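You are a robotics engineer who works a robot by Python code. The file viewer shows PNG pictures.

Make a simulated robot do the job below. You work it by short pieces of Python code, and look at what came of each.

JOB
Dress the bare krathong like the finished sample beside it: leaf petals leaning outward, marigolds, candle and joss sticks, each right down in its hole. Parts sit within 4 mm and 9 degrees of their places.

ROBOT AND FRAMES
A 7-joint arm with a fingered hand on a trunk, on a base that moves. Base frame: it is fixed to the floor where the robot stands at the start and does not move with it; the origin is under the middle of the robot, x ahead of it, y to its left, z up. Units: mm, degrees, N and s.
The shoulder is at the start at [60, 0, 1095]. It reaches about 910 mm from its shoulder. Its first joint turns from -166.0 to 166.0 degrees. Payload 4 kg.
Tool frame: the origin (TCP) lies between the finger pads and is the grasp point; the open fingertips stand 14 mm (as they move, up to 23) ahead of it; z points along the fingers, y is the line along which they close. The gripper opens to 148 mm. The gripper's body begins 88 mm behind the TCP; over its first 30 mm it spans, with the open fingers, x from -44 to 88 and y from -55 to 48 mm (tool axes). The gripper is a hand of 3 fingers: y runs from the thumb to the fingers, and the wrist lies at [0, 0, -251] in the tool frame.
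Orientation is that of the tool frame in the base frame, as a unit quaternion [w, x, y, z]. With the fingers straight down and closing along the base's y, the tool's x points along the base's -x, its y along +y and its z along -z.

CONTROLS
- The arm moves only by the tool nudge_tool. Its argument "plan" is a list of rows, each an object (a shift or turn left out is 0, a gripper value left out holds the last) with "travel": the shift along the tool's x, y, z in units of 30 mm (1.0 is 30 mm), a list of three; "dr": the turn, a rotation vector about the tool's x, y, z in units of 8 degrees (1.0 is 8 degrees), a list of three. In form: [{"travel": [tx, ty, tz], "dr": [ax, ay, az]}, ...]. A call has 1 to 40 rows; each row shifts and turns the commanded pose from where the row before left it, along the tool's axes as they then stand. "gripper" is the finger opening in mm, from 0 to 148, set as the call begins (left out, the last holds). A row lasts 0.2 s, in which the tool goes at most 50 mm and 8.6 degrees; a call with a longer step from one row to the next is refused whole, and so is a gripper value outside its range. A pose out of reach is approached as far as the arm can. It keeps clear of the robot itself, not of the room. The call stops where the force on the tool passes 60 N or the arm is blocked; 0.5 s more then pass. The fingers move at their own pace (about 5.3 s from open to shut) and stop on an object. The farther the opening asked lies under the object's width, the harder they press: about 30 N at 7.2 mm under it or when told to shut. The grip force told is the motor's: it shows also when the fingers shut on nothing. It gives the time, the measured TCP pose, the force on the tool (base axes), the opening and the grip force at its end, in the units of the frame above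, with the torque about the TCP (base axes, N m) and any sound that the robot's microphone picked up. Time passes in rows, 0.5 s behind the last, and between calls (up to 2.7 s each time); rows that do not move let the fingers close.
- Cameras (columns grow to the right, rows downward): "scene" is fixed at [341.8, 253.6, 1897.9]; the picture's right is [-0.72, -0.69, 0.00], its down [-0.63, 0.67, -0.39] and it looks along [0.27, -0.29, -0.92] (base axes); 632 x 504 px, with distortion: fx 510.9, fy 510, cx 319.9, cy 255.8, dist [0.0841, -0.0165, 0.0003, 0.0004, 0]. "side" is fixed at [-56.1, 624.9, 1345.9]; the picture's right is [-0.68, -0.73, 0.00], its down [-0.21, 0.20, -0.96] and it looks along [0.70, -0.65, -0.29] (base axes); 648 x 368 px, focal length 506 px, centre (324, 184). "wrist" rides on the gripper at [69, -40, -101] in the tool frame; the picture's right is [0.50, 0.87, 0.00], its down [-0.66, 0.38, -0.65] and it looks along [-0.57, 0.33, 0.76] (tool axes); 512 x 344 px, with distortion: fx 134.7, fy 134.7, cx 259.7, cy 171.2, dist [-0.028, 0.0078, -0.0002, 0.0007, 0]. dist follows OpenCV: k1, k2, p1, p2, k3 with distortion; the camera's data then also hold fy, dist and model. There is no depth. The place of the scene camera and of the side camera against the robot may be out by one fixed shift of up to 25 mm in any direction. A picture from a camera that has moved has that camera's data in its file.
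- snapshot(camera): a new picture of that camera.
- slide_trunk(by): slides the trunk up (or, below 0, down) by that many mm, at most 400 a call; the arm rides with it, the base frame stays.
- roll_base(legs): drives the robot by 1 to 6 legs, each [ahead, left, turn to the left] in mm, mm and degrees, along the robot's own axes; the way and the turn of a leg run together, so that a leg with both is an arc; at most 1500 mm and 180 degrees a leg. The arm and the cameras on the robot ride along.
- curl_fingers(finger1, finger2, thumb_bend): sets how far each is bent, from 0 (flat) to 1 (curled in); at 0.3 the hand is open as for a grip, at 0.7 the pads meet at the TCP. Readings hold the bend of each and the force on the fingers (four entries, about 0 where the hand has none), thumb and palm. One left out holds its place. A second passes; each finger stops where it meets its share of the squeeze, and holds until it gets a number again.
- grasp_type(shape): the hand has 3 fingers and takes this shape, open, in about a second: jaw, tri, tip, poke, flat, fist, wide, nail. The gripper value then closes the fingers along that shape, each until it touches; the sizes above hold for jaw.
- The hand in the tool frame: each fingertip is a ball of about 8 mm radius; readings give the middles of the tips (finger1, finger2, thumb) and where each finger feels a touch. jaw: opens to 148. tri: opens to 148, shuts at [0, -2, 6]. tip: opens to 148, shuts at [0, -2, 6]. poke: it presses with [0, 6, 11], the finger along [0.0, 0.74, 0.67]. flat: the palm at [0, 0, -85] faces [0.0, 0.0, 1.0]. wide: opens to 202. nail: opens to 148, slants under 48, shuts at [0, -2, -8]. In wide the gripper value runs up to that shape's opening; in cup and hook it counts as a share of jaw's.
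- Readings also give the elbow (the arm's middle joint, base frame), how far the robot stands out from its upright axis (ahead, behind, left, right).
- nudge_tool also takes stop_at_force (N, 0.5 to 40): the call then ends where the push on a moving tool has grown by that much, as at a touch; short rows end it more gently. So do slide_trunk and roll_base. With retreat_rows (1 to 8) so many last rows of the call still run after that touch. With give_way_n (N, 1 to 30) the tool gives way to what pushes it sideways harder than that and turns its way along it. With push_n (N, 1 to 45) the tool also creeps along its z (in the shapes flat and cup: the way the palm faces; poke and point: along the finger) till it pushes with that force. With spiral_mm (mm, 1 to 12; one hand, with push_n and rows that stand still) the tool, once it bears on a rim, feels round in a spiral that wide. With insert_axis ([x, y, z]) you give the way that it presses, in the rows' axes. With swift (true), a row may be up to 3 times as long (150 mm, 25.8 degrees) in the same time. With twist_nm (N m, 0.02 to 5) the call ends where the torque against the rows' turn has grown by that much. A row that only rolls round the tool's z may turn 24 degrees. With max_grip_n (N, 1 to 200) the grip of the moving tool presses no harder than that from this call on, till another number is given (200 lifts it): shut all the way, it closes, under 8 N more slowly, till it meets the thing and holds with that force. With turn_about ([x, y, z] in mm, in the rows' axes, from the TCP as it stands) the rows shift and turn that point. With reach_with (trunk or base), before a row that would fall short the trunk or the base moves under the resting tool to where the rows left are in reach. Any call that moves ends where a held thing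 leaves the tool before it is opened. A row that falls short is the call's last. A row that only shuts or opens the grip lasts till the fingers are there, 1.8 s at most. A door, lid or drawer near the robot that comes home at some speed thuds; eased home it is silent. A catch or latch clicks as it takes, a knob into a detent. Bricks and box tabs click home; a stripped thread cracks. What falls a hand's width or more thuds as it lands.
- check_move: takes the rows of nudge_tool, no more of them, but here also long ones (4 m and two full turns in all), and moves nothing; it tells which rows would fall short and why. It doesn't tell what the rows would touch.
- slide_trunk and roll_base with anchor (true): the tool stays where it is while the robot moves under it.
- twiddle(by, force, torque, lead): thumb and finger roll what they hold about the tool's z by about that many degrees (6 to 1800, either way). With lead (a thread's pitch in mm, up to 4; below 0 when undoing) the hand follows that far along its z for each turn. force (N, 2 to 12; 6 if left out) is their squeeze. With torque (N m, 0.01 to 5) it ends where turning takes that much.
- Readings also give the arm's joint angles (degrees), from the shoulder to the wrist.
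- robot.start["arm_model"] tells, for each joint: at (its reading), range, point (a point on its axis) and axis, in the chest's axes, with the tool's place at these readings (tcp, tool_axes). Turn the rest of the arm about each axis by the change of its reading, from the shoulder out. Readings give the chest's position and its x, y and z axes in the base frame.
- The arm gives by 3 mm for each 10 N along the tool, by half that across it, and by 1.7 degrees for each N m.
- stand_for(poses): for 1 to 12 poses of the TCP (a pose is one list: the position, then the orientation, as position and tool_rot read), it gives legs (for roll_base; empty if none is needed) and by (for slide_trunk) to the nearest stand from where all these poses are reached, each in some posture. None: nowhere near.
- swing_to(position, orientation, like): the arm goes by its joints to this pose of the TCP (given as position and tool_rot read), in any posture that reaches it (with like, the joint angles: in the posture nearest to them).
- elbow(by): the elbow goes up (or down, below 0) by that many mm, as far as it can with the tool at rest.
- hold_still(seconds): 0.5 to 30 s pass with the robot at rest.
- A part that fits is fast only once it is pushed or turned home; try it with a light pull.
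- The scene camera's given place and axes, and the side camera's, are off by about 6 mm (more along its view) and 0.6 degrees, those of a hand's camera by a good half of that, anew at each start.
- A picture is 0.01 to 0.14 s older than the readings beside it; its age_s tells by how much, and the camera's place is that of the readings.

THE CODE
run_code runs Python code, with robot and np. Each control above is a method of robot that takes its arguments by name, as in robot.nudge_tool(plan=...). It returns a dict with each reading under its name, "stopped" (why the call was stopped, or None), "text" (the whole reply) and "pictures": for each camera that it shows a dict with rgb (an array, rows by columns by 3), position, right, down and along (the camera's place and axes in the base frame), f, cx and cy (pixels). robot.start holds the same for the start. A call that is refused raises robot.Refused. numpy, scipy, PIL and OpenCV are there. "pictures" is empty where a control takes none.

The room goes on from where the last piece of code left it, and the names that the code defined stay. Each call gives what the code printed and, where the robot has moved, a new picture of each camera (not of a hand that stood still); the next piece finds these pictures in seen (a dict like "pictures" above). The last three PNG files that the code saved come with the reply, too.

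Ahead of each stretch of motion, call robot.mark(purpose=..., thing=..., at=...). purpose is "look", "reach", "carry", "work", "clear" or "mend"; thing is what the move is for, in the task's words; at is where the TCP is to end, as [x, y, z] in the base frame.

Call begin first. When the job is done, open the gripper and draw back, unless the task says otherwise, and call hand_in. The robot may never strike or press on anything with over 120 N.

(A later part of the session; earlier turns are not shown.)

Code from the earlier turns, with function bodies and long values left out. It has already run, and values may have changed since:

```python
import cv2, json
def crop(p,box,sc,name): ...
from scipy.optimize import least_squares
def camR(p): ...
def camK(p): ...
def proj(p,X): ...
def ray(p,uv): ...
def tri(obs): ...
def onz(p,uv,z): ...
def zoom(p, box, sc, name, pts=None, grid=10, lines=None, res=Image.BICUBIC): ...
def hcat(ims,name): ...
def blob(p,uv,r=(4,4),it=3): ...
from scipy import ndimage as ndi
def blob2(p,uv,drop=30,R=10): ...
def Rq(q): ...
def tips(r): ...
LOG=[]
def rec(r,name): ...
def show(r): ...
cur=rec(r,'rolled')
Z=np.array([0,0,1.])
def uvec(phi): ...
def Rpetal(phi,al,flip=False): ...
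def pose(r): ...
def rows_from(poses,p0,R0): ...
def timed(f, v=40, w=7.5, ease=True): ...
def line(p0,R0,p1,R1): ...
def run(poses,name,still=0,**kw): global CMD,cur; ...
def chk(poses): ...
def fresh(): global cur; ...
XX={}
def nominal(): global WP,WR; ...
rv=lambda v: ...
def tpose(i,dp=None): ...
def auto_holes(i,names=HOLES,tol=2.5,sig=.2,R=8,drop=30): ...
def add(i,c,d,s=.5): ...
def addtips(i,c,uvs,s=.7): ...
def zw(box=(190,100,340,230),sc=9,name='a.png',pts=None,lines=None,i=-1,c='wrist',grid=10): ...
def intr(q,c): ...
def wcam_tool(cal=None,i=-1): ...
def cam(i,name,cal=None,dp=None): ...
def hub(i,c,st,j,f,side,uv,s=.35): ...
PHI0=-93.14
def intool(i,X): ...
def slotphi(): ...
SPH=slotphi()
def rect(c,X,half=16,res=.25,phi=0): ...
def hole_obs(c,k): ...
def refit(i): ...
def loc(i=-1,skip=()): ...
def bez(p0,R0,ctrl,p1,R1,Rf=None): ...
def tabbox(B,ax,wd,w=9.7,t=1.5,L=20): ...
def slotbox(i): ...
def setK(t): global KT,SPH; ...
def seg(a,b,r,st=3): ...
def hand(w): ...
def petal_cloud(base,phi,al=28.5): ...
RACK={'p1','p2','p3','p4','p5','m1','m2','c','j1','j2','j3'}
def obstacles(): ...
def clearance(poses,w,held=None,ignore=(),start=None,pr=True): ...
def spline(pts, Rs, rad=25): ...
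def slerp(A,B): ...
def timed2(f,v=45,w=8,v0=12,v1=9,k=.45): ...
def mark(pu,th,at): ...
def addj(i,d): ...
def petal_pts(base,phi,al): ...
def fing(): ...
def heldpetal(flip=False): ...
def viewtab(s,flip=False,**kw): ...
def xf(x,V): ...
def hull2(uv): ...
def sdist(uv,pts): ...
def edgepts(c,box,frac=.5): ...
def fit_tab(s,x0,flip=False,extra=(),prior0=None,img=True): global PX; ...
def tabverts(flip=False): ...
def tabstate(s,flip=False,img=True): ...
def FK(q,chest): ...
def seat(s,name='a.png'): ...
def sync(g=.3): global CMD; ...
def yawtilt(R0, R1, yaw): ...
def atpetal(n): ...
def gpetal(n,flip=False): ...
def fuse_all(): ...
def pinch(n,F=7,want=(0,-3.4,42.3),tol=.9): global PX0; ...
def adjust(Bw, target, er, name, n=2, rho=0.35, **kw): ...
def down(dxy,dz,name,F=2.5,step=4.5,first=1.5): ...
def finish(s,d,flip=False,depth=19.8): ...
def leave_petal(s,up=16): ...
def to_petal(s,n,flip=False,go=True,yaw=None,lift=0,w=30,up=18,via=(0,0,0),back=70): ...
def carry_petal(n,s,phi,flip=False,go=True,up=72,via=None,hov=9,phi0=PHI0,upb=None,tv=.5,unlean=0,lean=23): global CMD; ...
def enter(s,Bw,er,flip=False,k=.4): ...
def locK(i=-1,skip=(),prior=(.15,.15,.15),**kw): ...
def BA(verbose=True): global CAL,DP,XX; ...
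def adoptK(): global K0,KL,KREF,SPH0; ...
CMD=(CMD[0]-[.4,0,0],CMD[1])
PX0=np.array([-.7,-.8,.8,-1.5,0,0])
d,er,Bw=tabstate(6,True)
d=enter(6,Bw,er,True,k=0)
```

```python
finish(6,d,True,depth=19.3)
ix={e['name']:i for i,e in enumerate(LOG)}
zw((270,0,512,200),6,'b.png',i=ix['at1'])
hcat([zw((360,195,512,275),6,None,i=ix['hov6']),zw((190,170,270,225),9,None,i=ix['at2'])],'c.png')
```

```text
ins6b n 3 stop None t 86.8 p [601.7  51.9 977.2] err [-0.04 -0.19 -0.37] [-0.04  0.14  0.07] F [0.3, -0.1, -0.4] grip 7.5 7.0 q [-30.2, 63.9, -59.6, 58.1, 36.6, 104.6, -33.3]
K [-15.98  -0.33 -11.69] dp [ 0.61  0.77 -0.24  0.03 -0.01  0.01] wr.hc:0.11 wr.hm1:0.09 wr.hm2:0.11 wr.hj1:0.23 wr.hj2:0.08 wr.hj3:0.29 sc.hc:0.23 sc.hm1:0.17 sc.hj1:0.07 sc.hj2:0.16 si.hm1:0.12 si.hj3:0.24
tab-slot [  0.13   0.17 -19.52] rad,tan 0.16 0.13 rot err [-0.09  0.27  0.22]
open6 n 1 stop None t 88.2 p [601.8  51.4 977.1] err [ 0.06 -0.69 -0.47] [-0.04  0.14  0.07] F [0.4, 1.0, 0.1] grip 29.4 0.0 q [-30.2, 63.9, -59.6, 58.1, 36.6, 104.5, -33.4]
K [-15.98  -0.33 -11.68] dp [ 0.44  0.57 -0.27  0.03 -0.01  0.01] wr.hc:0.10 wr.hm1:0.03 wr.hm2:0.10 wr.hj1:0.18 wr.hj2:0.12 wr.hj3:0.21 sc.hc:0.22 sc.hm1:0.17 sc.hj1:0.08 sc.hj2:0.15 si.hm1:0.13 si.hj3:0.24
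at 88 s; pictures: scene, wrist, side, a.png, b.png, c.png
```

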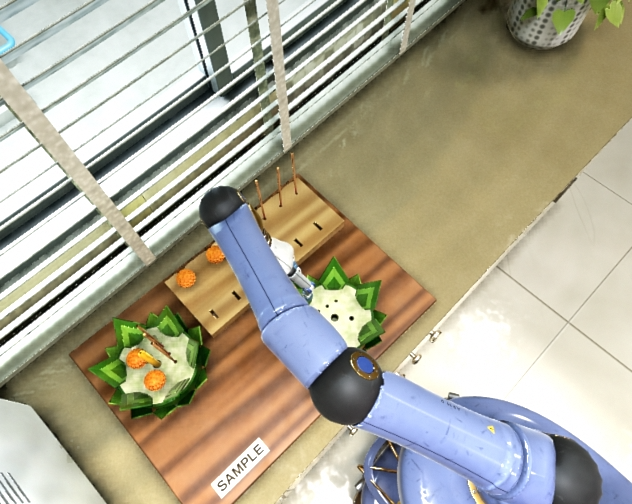

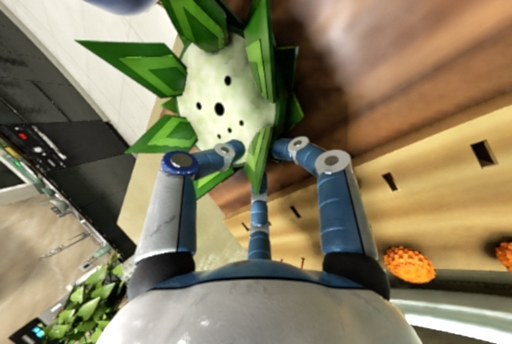

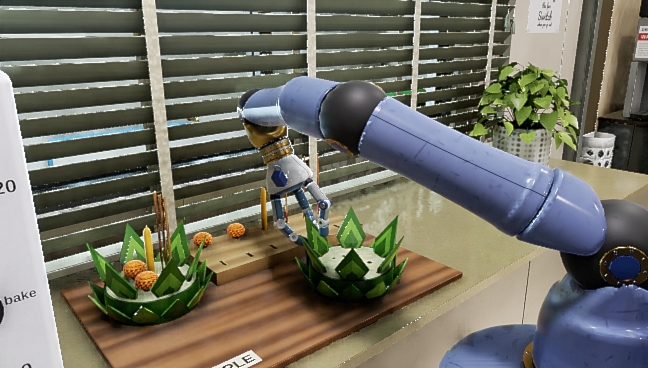

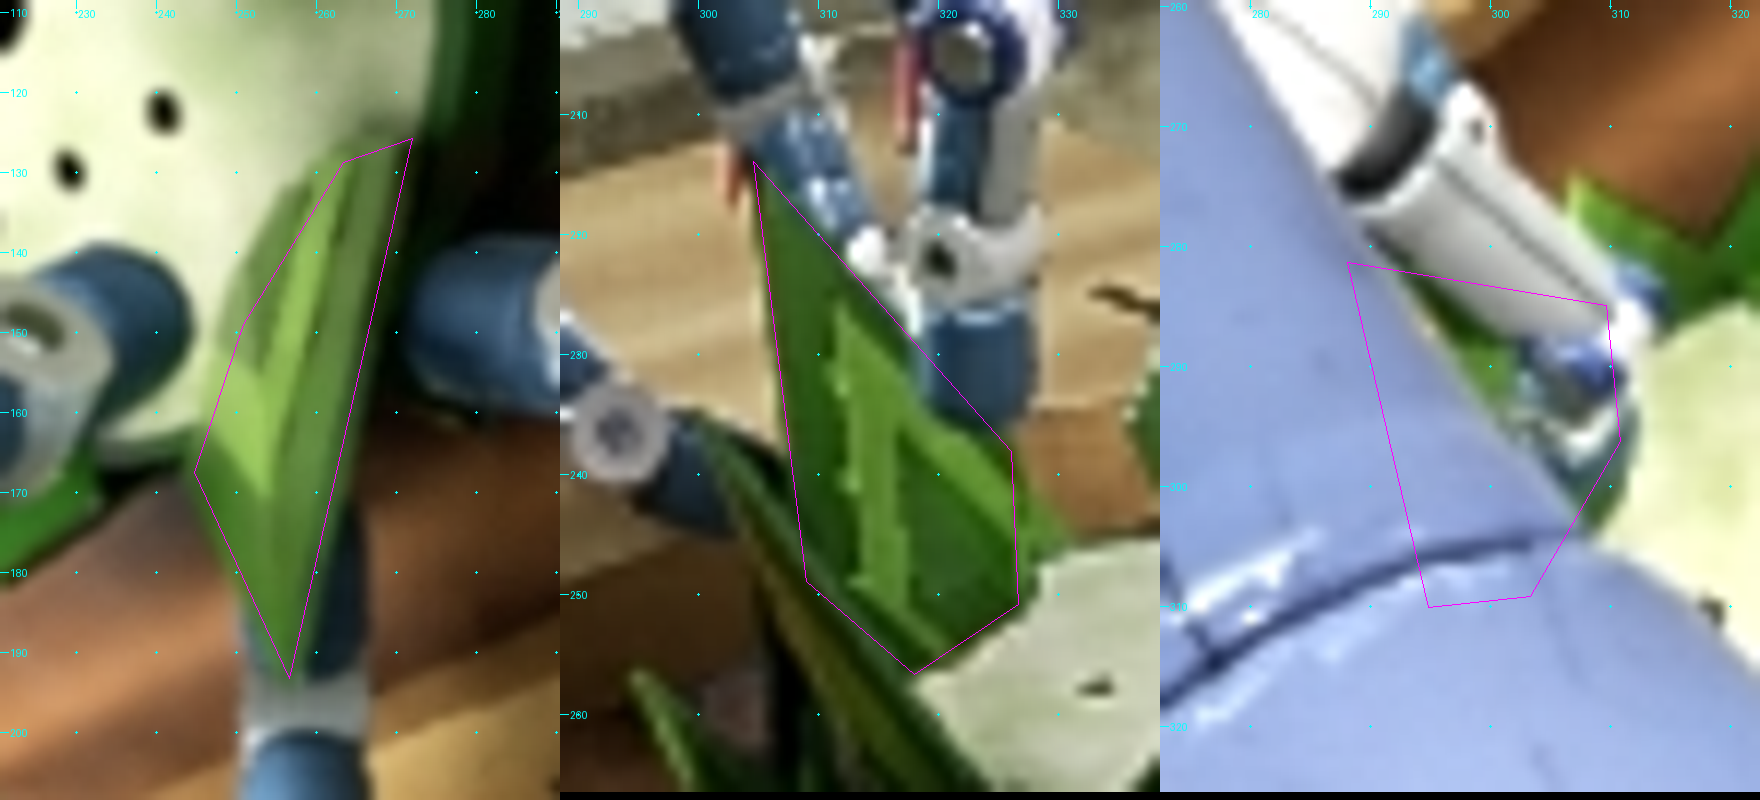

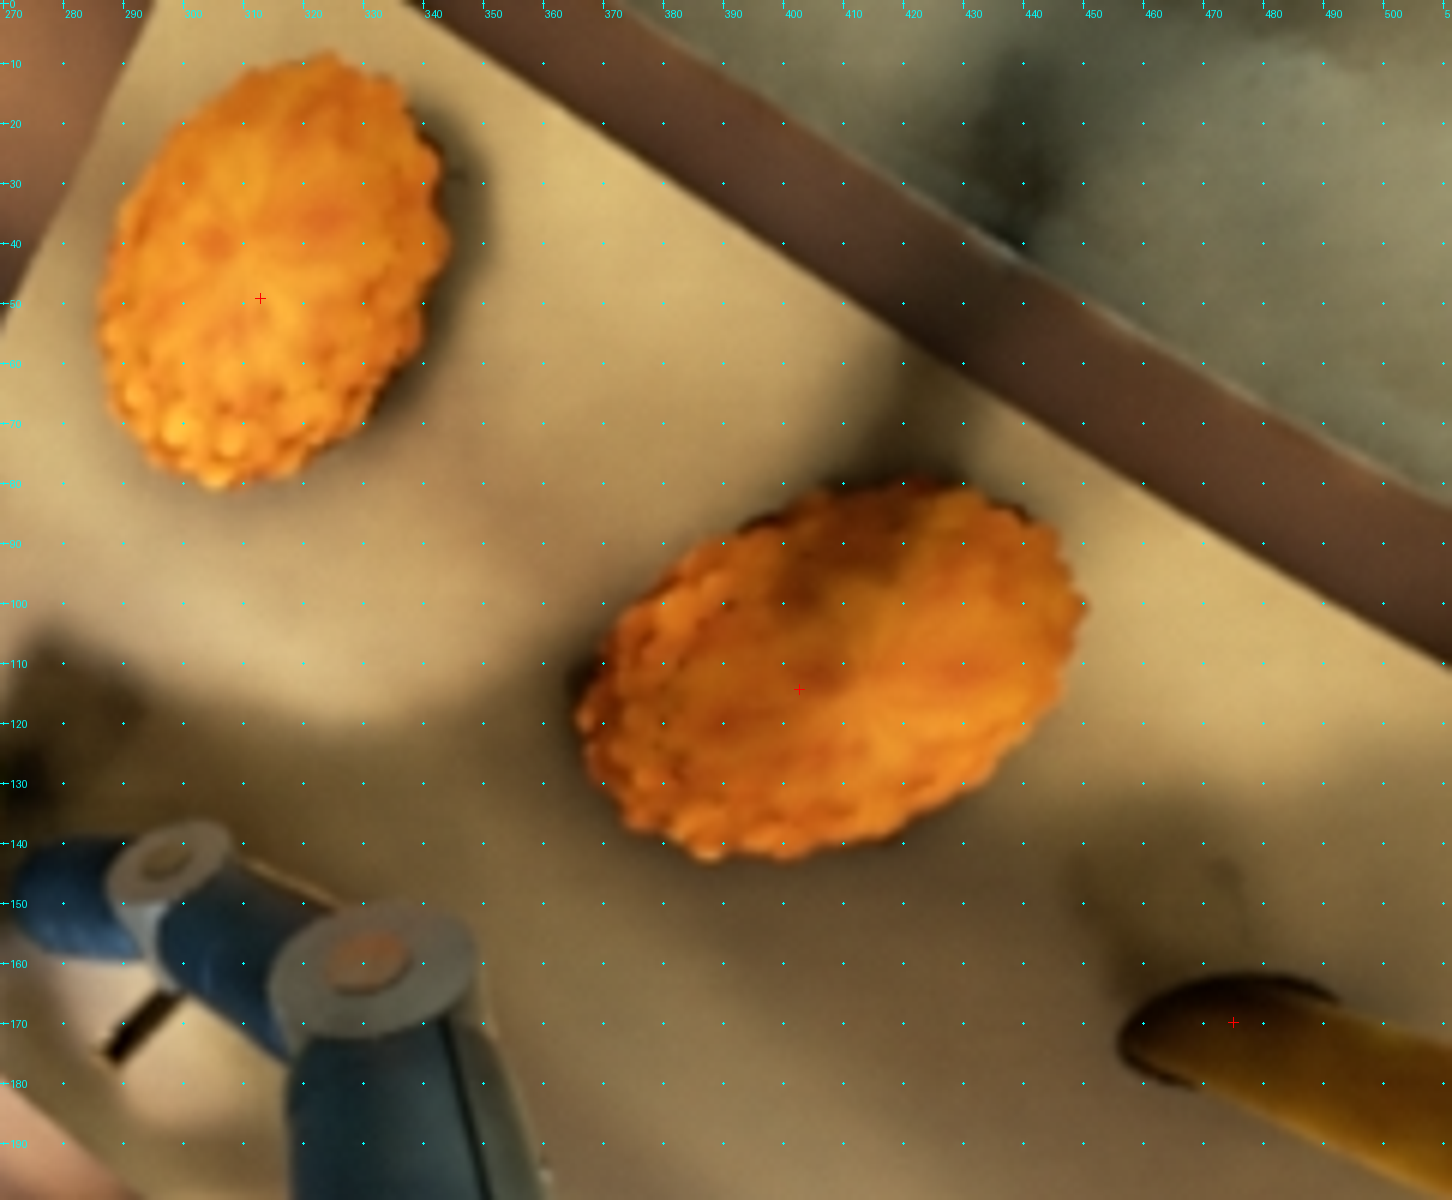

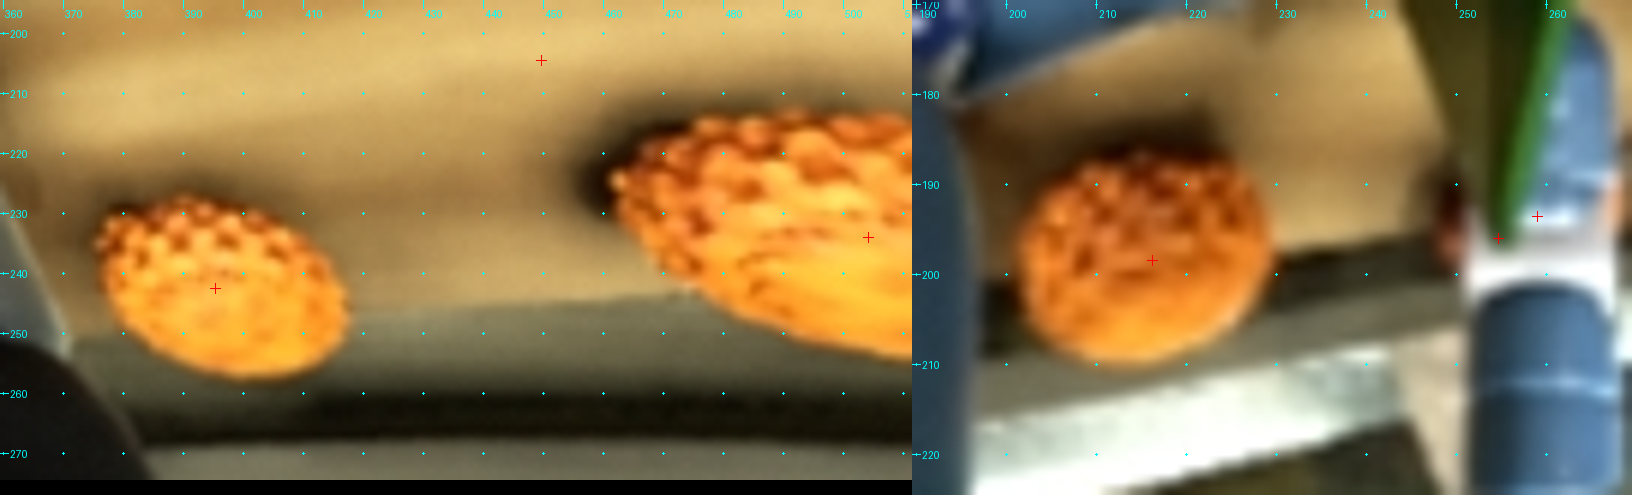

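```python
def orange_contour(c,X,rad=22):
    uv=proj(c,X)[0];d=np.linalg.norm(X-c['position']);im=cv2.resize(c['rgb'],None,fx=3,fy=3,interpolation=cv2.INTER_CUBIC).astype(float)
    m=((im[...,0]-im[...,2])/(im[...,0]+8)>.62)&(im[...,0]>1.25*im[...,1])&(im[...,0]>70)
    m=ndi.binary_fill_holes(ndi.binary_closing(m,iterations=3));lab,_=ndi.label(m);l=lab[int(uv[1]*3+1),int(uv[0]*3+1)]
    if l==0: return None
    ct=max(cv2.findContours((lab==l).astype(np.uint8),cv2.RETR_EXTERNAL,cv2.CHAIN_APPROX_NONE)[0],key=len)[:,0]
    q=(ct[::max(1,len(ct)//40)]+.5)/3-.5;v=ray(c,q);ok=np.linalg.norm(np.cross(X-c['position'],v),axis=1)<rad+3
    return v[ok]
def fit_ell(k,views):
    D=[(cam(i,c),orange_contour(cam(i,c),XX[k])) for i,c in views];D=[d for d in D if d[1] is not None]
    def f(x,rep=False):
        s=np.array([x[3],x[3],x[4]]);o=[]
        for c,v in D:
            w=v/s;w/=np.linalg.norm(w,axis=1)[:,None];o.append((np.linalg.norm(np.cross((x[:3]-c['position'])/s,w),axis=1)-1)*18)
        return [q.std().round(2) for q in o] if rep else np.concatenate(o)
    s=least_squares(f,np.r_[XX[k],20,14],loss='soft_l1',f_scale=.5);print(k,s.x,f(s.x,True));return s.x
e2=fit_ell('m2',[(0,'scene'),(len(LOG)-1,'side'),(ix['at1'],'wrist'),(ix['hov6'],'wrist'),(ix['at2'],'wrist'),(ix['open6'],'wrist'),(ix['at4'],'wrist')])
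e1=fit_ell('m1',[(0,'scene'),(0,'side'),(ix['at1'],'wrist'),(ix['at3'],'wrist')])
fit_ell('sm2',[(0,'scene'),(0,'side')])
def Rtool(yaw,tilt=0,tdir=0):
    # yaw 0: tool y along base y; the fingers point down and by `tilt` toward azimuth tdir
    return rv(-uvec(tdir+90)*tilt)@rv([0,0,yaw])@np.diag([-1,1,-1.])
print(Rtool(0,10,0)[:,2])
for nm,X in [('m2',e2[:3]+[0,0,6]),('m1',e1[:3]+[0,0,6]),('c',XX['jbc']+[0,0,70]),('j1',XX['jb1']+[0,0,90]),('j3',XX['jb3']+[0,0,90])]:
    for sh in ([114.8,24.3,1095],[114.8,24.3,1153],[134.8,24.3,1153]):
        az=np.degrees(np.arctan2(*(X-sh)[1::-1]));out=[]
        for t in range(0,20):
            w=X+Z*32-Rtool(0,t,az)[:,2]*251
            if np.linalg.norm(w-sh)<650: break
        print(nm,sh,'az',az.round(),'tilt',t)
print(cur['stands out'])
```

```text
m2 [785.62  99.91 941.12  20.19  12.48] [np.float64(1.77), np.float64(1.95), np.float64(0.46), np.float64(1.07), np.float64(1.82), np.float64(1.49), np.float64(2.48)]
m1 [790.17 175.37 941.14  19.56  10.9 ] [np.float64(1.99), np.float64(3.85), np.float64(0.47), np.float64(1.74)]
sm2 [675.38 340.61 955.02  17.68  10.25] [np.float64(0.36), np.float64(1.81)]
[ 0.17 -0.   -0.98]
m2 [114.8, 24.3, 1095] az 6.0 tilt 9
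m2 [114.8, 24.3, 1153] az 6.0 tilt 7
m2 [134.8, 24.3, 1153] az 7.0 tilt 3
m1 [114.8, 24.3, 1095] az 13.0 tilt 13
m1 [114.8, 24.3, 1153] az 13.0 tilt 11
m1 [134.8, 24.3, 1153] az 13.0 tilt 7
c [114.8, 24.3, 1095] az 1.0 tilt 11
c [114.8, 24.3, 1153] az 1.0 tilt 7
c [134.8, 24.3, 1153] az 1.0 tilt 3
j1 [114.8, 24.3, 1095] az -5.0 tilt 12
j1 [114.8, 24.3, 1153] az -5.0 tilt 8
j1 [134.8, 24.3, 1153] az -5.0 tilt 4
j3 [114.8, 24.3, 1095] az -12.0 tilt 13
j3 [114.8, 24.3, 1153] az -12.0 tilt 10
j3 [134.8, 24.3, 1153] az -13.0 tilt 5
[719.0, 327.0, 337.0, 286.0]
at 88 s; pictures: none, as the robot has not moved
```

```python
XX['m2']=np.array([785.7,100.,942.5]);XX['m1']=np.array([790,175.2,942.5])
def petal_cloud(base,phi,al=28.5):
    R=Rpetal(phi,al);Q=[];rr=[]
    for b in np.arange(0,81,2.5):
        w=np.interp(b,[0,21,81],[16,28,0.1])
        for x in np.linspace(-w,w,int(w/1.3)+2): Q.append((x,0,-b));rr.append(1.3+2.5*min((w-abs(x))/14,1))
    return np.c_[base+np.array(Q)@R.T,rr]
def mg(k,hole,yaw0,dyaw,tilt,w=44,dz=0,pr=True):
    az=np.degrees(np.arctan2(*(XX[k]-[114.8,24.3,0])[1::-1]));R0=Rtool(yaw0,tilt,az);g=XX[k]+Z*.5-R0[:,2]*6
    D=rv([0,0,dyaw]);t=XX[hole]+Z*(17+dz)+D@(g-XX[k]);R1=D@R0
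    if pr: print(k,yaw0,dyaw,'rack',clearance([(g,R0)],52,start=(g-R0[:,2]*50,R0),pr=False),'\n   kr',clearance([(t,R1)],w,start=(t+Z*50,R1),pr=False))
    return g,R0,t,R1
for a in [(-90,45),(-94,45),(-86,45),(-110,65),(-20,-25)]: mg('m2','hm2',*a,8.5,dz=1.5)
for a in [(-50,-115),(-46,-115),(-20,-145),(45,-90),(-20,-25)]: mg('m1','hm1',*a,12,dz=1.5)
```

```text
m2 -90 45 rack {'m2': (6.9, 0), 'm1': (13.3, 0), 'c': (11.2, 0), 'rack': (4.6, 0)} 
   kr {'s6': (25.3, 0), 's5': (8.5, 0), 's3': (14.6, 0), 's4': (4.6, 0), 'kr': (6.6, 0)}
m2 -94 45 rack {'m2': (6.9, 0), 'm1': (16.1, 0), 'c': (7.4, 0), 'rack': (4.5, 0)} 
   kr {'s6': (26.5, 0), 's5': (7.1, 0), 's3': (13.5, 0), 's4': (6.4, 0), 'kr': (6.7, 0)}
m2 -86 45 rack {'m2': (6.9, 0), 'm1': (10.7, 0), 'c': (15.1, 0), 'rack': (4.4, 0)} 
   kr {'s6': (24.2, 0), 's5': (10.3, 0), 's3': (16.1, 0), 's4': (2.2, 0), 'kr': (6.7, 0)}
m2 -110 65 rack {'m2': (6.9, 0), 'm1': (28.5, 0), 'c': (-4.1, 0), 'rack': (5.1, 0)} 
   kr {'s6': (23.6, 0), 's5': (9.0, 0), 's3': (15.2, 0), 's4': (5.5, 0), 'kr': (7.0, 0)}
m2 -20 -25 rack {'m2': (7.0, 0), 'm1': (25.5, 0), 'c': (11.7, 0), 'blind': (18.1, 0), 'rack': (6.7, 0)} 
   kr {'s6': (27.4, 0), 's5': (6.0, 0), 's3': (16.1, 0), 's4': (1.0, 0), 'kr': (8.6, 0)}
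m1 -50 -115 rack {'m2': (27.1, 0), 'm1': (6.9, 0), 'sample': (10.3, 0), 'blind': (20.4, 0), 'rack': (3.2, 0)} 
   kr {'s1': (24.1, 0), 's3': (6.7, 0), 's2': (9.7, 0), 's4': (13.8, 0), 'kr': (5.4, 0)}
m1 -46 -115 rack {'m2': (23.8, 0), 'm1': (6.9, 0), 'sample': (7.1, 0), 'blind': (19.4, 0), 'rack': (3.5, 0)} 
   kr {'s1': (25.3, 0), 's3': (8.2, 0), 's2': (8.5, 0), 's4': (12.8, 0), 'kr': (5.8, 0)}
m1 -20 -145 rack {'m2': (4.9, 0), 'm1': (6.9, 0), 'sample': (9.1, 0), 'blind': (18.6, 0), 'rack': (5.8, 0)} 
   kr {'s1': (20.6, 0), 's3': (7.6, 0), 's2': (10.0, 0), 's4': (16.2, 0), 'kr': (7.6, 0)}
m1 45 -90 rack {'m2': (27.9, 0), 'm1': (6.9, 0), 'rack': (2.6, 0)} 
   kr {'s1': (27.1, 0), 's3': (4.9, 0), 's2': (8.9, 0), 's4': (12.9, 0), 'kr': (4.7, 0)}
m1 -20 -25 rack {'m2': (4.9, 0), 'm1': (6.9, 0), 'sample': (9.1, 0), 'blind': (18.6, 0), 'rack': (5.8, 0)} 
   kr {'s1': (29.8, 0), 's3': (0.0, 0), 's2': (5.5, 0), 's4': (14.8, 0), 'kr': (7.7, 0)}
at 88 s; pictures: none, as the robot has not moved
```

```python
p0,R0=CMD;m=p0-Rpetal(SPH[6],28)[:,2]*56
p1=timed2(line(p0,R0,m,R0),v0=10,v1=25);clearance(p1+[(m+Z*58,R0)],30);chk(p1)
mark('clear','leaf petal',m);run(p1,'back6')
g,Rg,t,Rt=mg('m2','hm2',-88,40,8.5,dz=1.5)
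mark('reach','marigold',g)
z0=cur['chest position'][2];r=robot.slide_trunk(by=58);cur=rec(r,'trunk');print(r['text'])
CMD=(CMD[0]+Z*58,CMD[1]);locK();print(tpose(-1)[0]-CMD[0]);sync(.4)
def reach(g,Rg,w,yaw=None,back=55,stop=0,lift=0,via=(0,0,0),ax=None,**kw):
    q,R0=CMD;ax=-Rg[:,2] if ax is None else ax;pre=g+ax*back
    Rf=slerp(R0,Rg) if yaw is None else yawtilt(R0,Rg,yaw)
    path=timed2(spline([q,(q+pre)/2+Z*lift+via,pre,g+ax*stop],[lambda t:Rf(t/2),lambda t:Rf(.5+t/2),Rg],[60,20]),v0=20,v1=7)
    clearance(path,w,**kw);return path
path=reach(g,Rg,52,back=75,stop=12);chk(path+[(g,Rg),(g+Z*30,Rg)])
```

```text
clear 4 {'s6': (4.1, 0), 'kr': (12.9, 0)}
every row is in reach
fingertips at the last pose, as now bent (base frame): [[630.0, 80.0, 1017.0], [640.0, 41.0, 1017.0], [606.0, 53.0, 1032.0]]
back6 n 3 stop None t 89.3 p [ 629.5   57.3 1025.1] err [ 2.13 -1.42 -1.93] [-0.18  0.09  0.09] F [-0.3, -0.1, 0.2] grip 30.2 0.1 q [-20.3, 64.1, -50.9, 37.5, 32.6, 115.4, -25.4]
m2 -88 40 rack {'m2': (6.9, 0), 'm1': (12.0, 0), 'c': (13.1, 0), 'rack': (4.5, 0)} 
   kr {'s6': (26.5, 0), 's5': (7.2, 0), 's3': (13.7, 0), 's4': (5.7, 0), 'kr': (6.6, 0)}
t: 90.5
position: [628.7, 56.6, 1083.0]
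tool_rot: [-0.145, 0.592, 0.77, -0.19]
contact_force: [0.5, 0.3, 0.6]
torque: [0.02, 0.02, 0.02]
grip_width: 30.2
finger_force: 0.1
shape: jaw
bend: [0.62, 0.62, 0.62]
finger forces: [0.1, 0.0, 0.0, 0.0, 0.1, 0.0]
fingertips: [[19.6, 11.1, 6.1], [-19.7, 10.5, 6.3], [0.5, -22.5, 5.9]]
joint angles: [-20.2, 63.9, -50.2, 37.7, 32.2, 115.2, -25.2]
elbow: [416.6, 107.4, 1278.8]
trunk travel left (down, up): [-588.0, 2.0]
robot x, y, heading: [52.6, 25.4, 0.0]
stands out: [742.0, 327.0, 337.0, 286.0]
chest position: [54.0, 25.4, 1153.4]
chest axes: [[1.0, 0.0, -0.0002], [0.0, 1.0, -0.0001], [0.0002, 0.0001, 1.0]]
K [-15.99  -0.37 -11.66] dp [ 0.52  0.38 -0.15  0.04 -0.06 -0.  ] wr.hc:0.02 wr.hm1:0.09 wr.hm2:0.17 wr.hj1:0.14 wr.hj2:0.04 wr.hj3:0.08 si.hm1:0.09 si.hj3:0.12
[ 1.28 -1.61 -1.73]
clear 10 {'m2': (9.1, 9), 'm1': (18.1, 9), 'c': (12.9, 7), 'rack': (16.4, 9)}
every row is in reach
fingertips at the last pose, as now bent (base frame): [[797.0, 119.0, 975.0], [798.0, 79.0, 974.0], [764.0, 98.0, 969.0]]
at 91 s; pictures: scene, wrist, side
```

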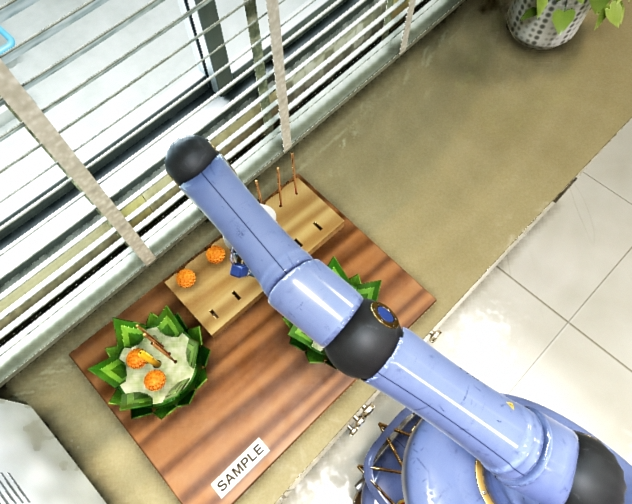

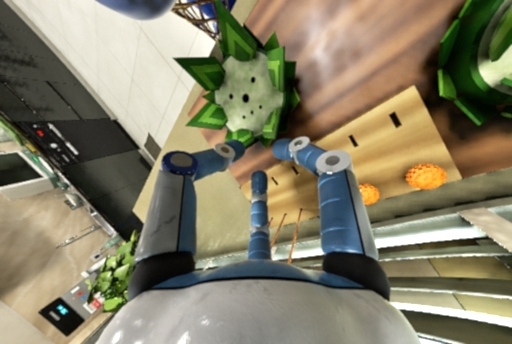

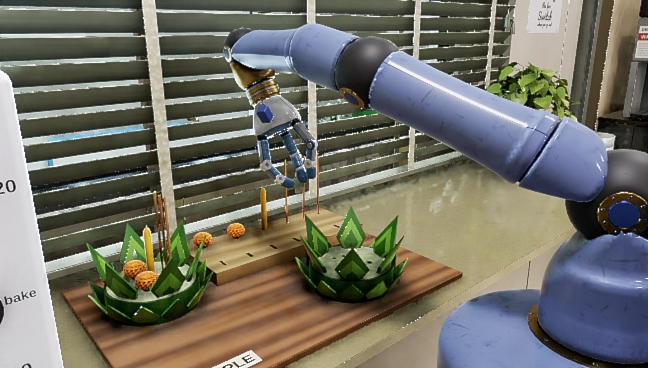

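```python
run(path,'pre_m2',gripper=52)
def ell_outline(c,X,R=np.eye(3),a=20.2,b=14.8):
    th,ph=np.meshgrid(np.radians(np.arange(0,360,6)),np.radians(np.arange(-90,91,6)))
    Q=np.c_[(a*np.cos(ph)*np.cos(th)).ravel(),(a*np.cos(ph)*np.sin(th)).ravel(),(b*np.sin(ph)).ravel()]@R.T+X
    h=hull2(proj(c,Q));return np.vstack([h,h[:1]])
def rack_slots():
    out=[]
    for n in range(6):
        c=XX['rs6']-uvec(PHI0)*56*n;u,v=uvec(PHI0),uvec(PHI0+90);out.append([c+u*a*2.4+v*b*10.9 for a,b in((1,1),(1,-1),(-1,-1),(-1,1),(1,1))])
    return out
def view3(X,fl,name='a.png',hw=(50,28,28),sc=(8,9,9),cams=('wrist','side','scene')):
    ims=[]
    for c,h,s in zip(cams,hw,sc):
        cc=cam(-1,c);u,v=proj(cc,X)[0].round().astype(int);hh=400//s
        ims.append(zoom(cc,(u-h,v-hh,u+h,v+hh),s,None,lines=fl(cc)))
    hcat(ims,name)
print(intool(-1,XX['m2']),tpose(-1)[0]-CMD[0])
view3(XX['m2'],lambda c:[ell_outline(c,XX['m2'])]+[proj(c,q) for q in rack_slots()])
```

```text
pre_m2 n 10 stop None t 93.1 p [783.4  99.1 961. ] err [ 0.34 -0.6   0.2 ] [-0.    0.03  0.11] F [0.7, -0.1, -0.3] grip 51.3 0.0 q [-22.4, 69.6, -47.6, 44.8, 47.4, 70.4, -12.3]
[ 1.27  0.56 19.07] [-0.64 -1.32  0.46]
at 93 s; pictures: scene, wrist, side, a.png
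```

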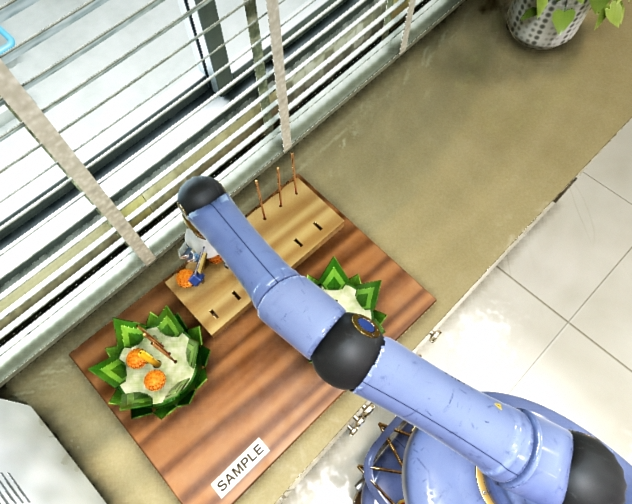

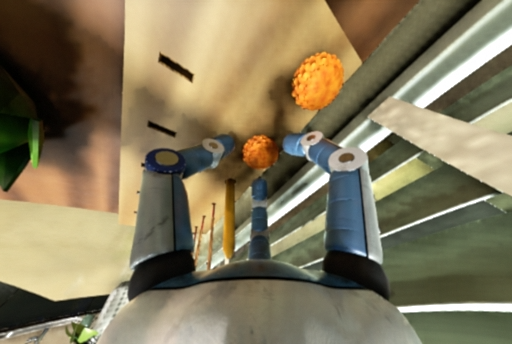

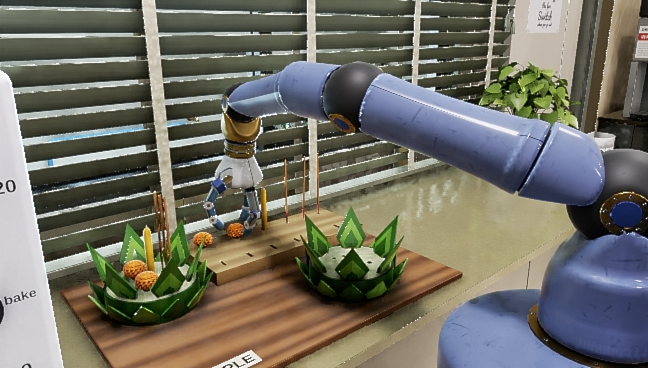

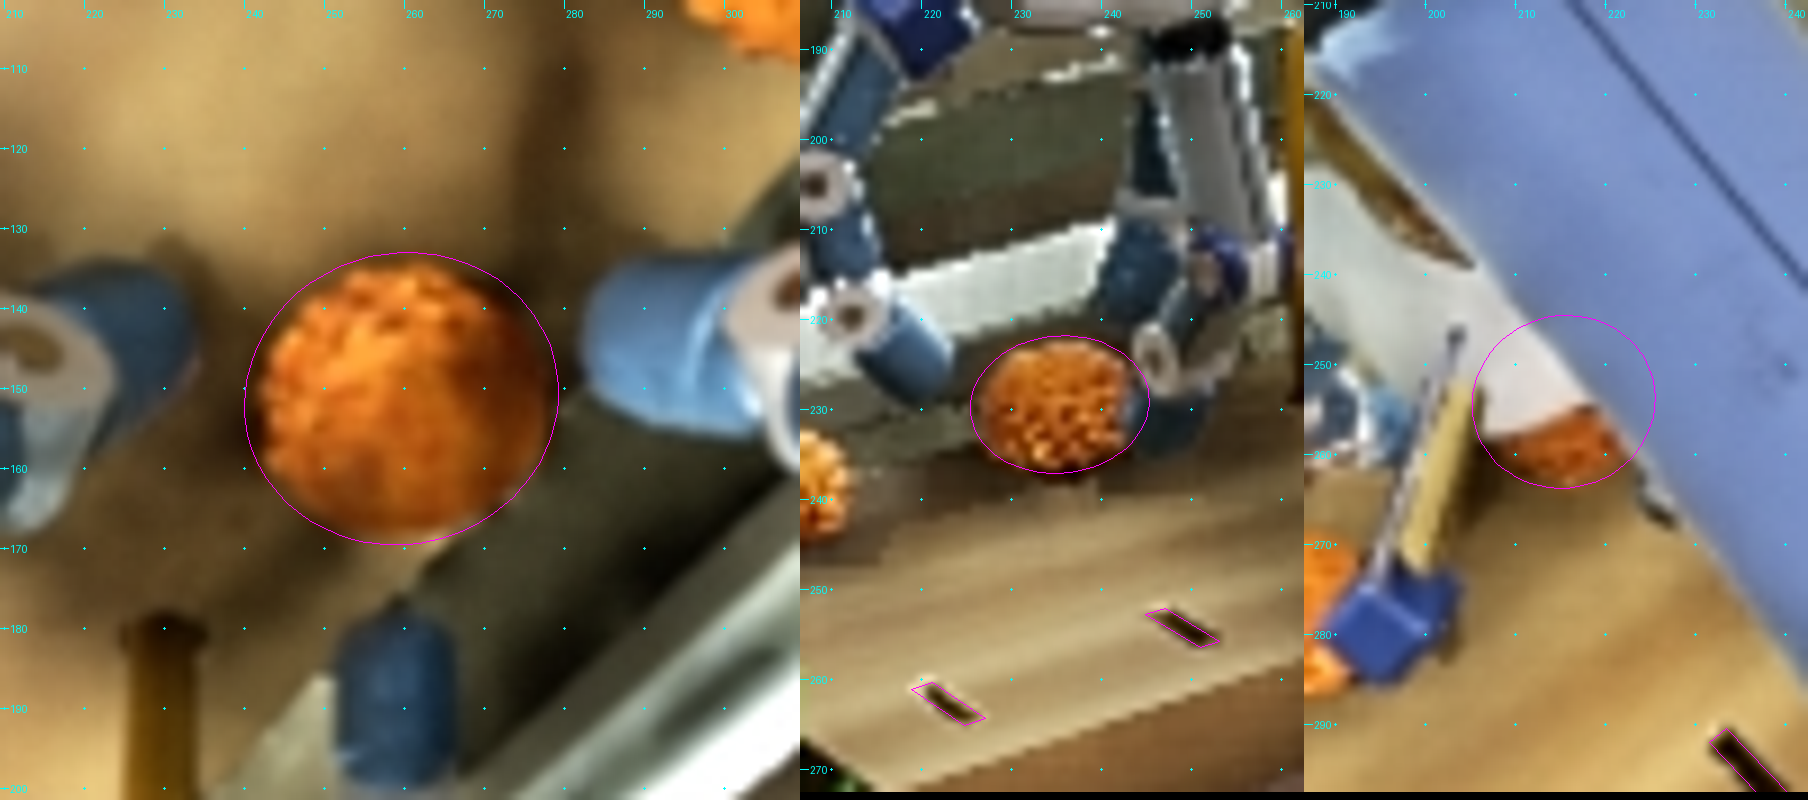

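```python
ell_outline.__defaults__=(np.eye(3),18.7,13.8)
q=CMD[0]+CMD[1]@[.9,.4,12.6];f=line(*CMD,q,CMD[1])
run([f(.6),f(1)],'at_m2');print(intool(-1,XX['m2']))
view3(XX['m2'],lambda c:[ell_outline(c,XX['m2'])],'b.png')
run([],'shut_m2',still=1,gripper=0,max_grip_n=6);fing();print(intool(-1,XX['m2']))
view3(XX['m2'],lambda c:[ell_outline(c,XX['m2'])])
```

```text
at_m2 n 2 stop None t 93.9 p [785.3  99.2 947.5] err [ 0.03 -1.62 -0.91] [-0.    0.03  0.11] F [-0.2, 0.1, 0.0] grip 51.3 0.0 q [-21.9, 71.1, -47.0, 43.8, 47.5, 69.6, -12.0]
[1.53 0.17 5.04]
shut_m2 n 1 stop None t 95.6 p [785.5  99.4 947.1] err [ 0.23 -1.42 -1.31] [-0.    0.03  0.11] F [0.3, -0.4, 0.0] grip 30.6 6.0 q [-21.9, 71.1, -47.0, 43.7, 47.5, 69.5, -12.0]
{'grip_width': 30.6, 'finger_force': 6.0, 'finger forces': [4.9, 5.6, 0.0, 0.1, 4.5, 0.0], 'fingertips': [[20.8, 12.5, 5.7], [-19.9, 10.8, 6.0], [-0.6, -22.4, 6.0]], 'touch': [[15.6, 10.1, 6.8], [-14.9, 7.9, 5.8], [1.5, -17.3, 4.9]]}
[ 1.29 -0.17  4.84]
at 96 s; pictures: scene, wrist, side, b.png, a.png
```

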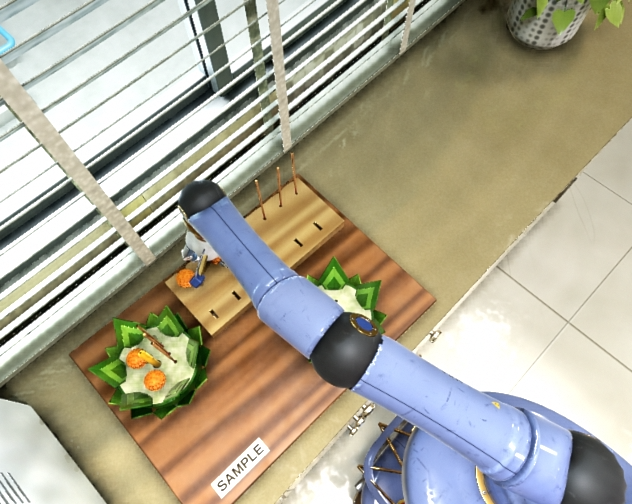

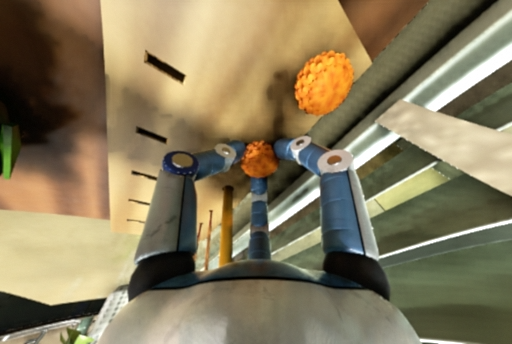

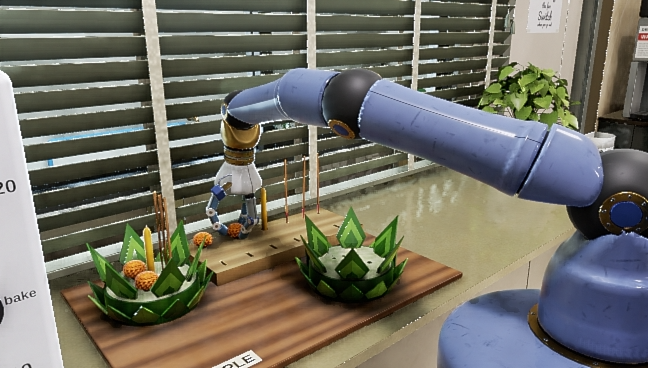

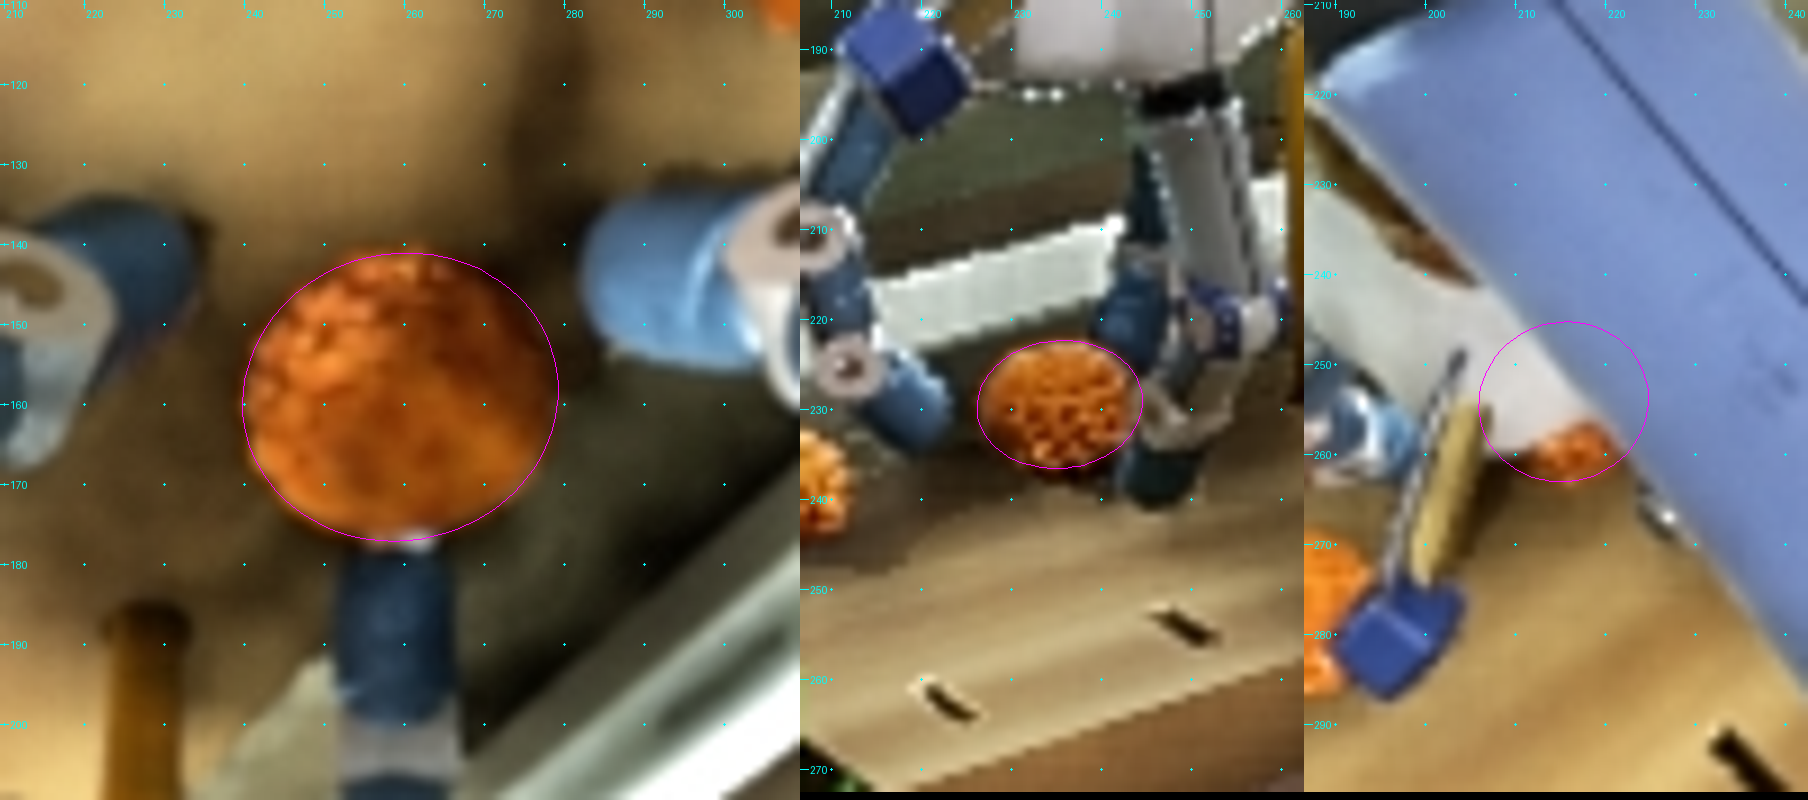

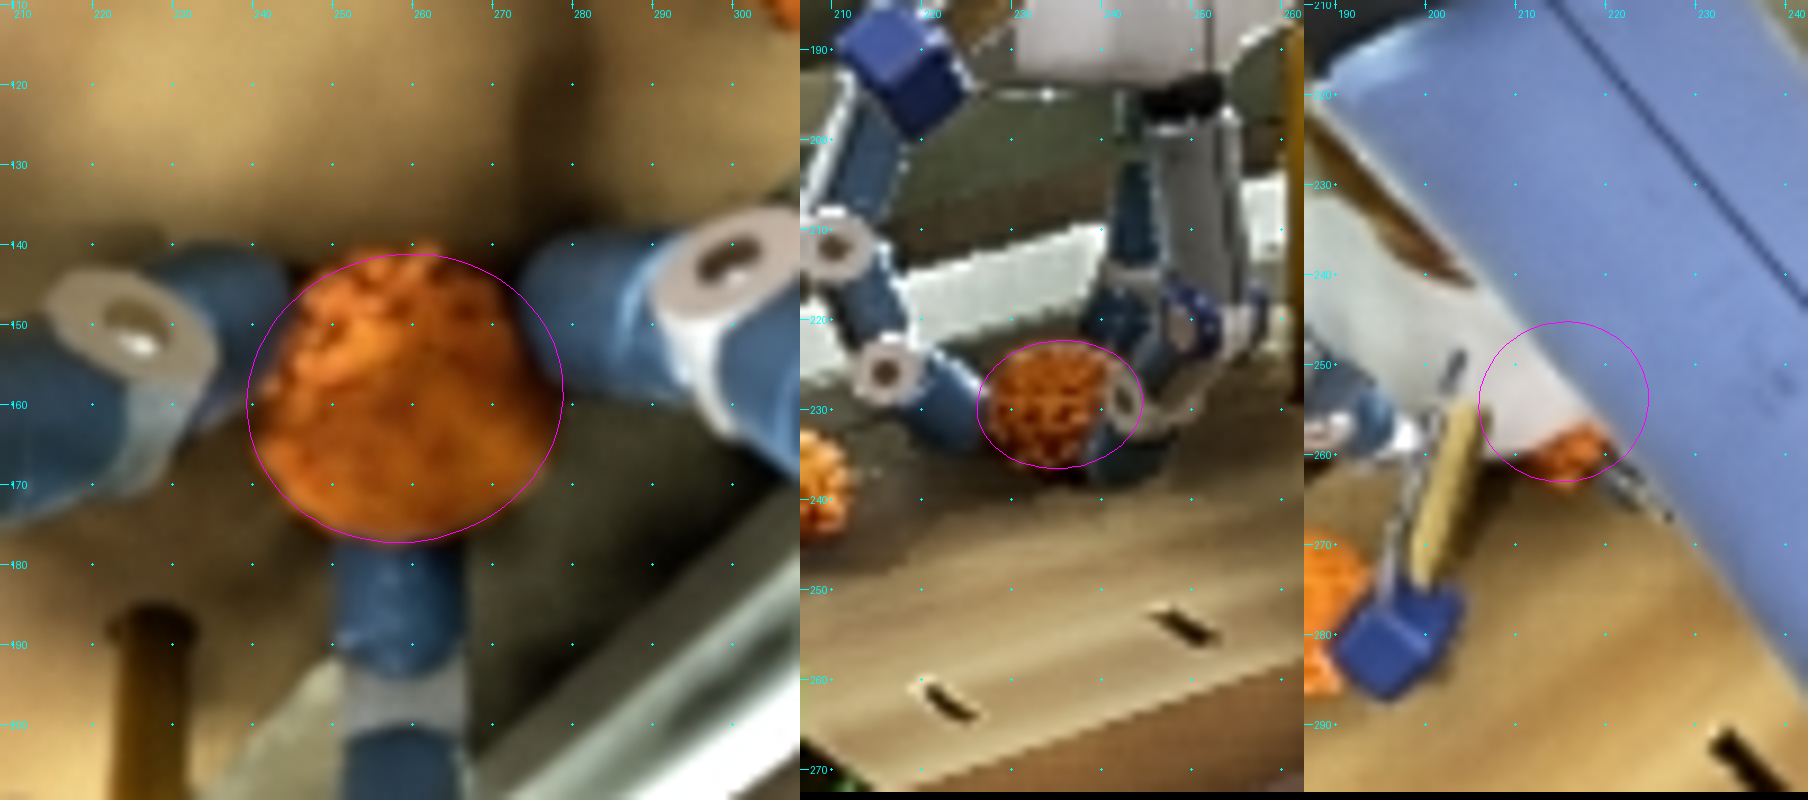

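```python
sync(.3);GR=len(LOG)-1;RACK.discard('m2')
mark('carry','marigold',t)
run(timed2(line(*CMD,CMD[0]+Z*36,CMD[1]),v0=7,v1=14),'lift_m2');fing()
HEAD=intool(GR,XX['m2']);UP=Z@tpose(GR)[1];Rm=tpose(GR)[1].T
p,R=tpose(-1);Hw=p+R@HEAD
view3(Hw-Z*20,lambda c:[ell_outline(c,Hw,R@Rm),proj(c,[Hw,Hw-R@UP*40])],hw=(35,22,22),sc=(10,13,11))
view3(Hw-Z*20,lambda c:[],'b.png',hw=(35,22,22),sc=(10,13,11))
```

```text
lift_m2 n 3 stop None t 96.7 p [786.8  99.9 983.7] err [ 1.55 -0.27 -0.37] [ 0.    0.05 -0.05] F [-0.1, 0.5, -1.2] grip 30.6 6.2 q [-20.9, 69.0, -47.3, 40.6, 46.0, 73.6, -10.4]
{'grip_width': 30.6, 'finger_force': 6.2, 'finger forces': [4.6, 5.2, 0.0, 0.0, 4.4, 0.0], 'fingertips': [[20.8, 12.5, 5.7], [-19.9, 10.8, 6.0], [0.1, -21.6, 5.9]], 'touch': [[15.8, 10.5, 7.6], [-15.6, 8.3, 4.7], [1.0, -17.3, 5.7]]}
at 97 s; pictures: scene, wrist, side, a.png, b.png
```

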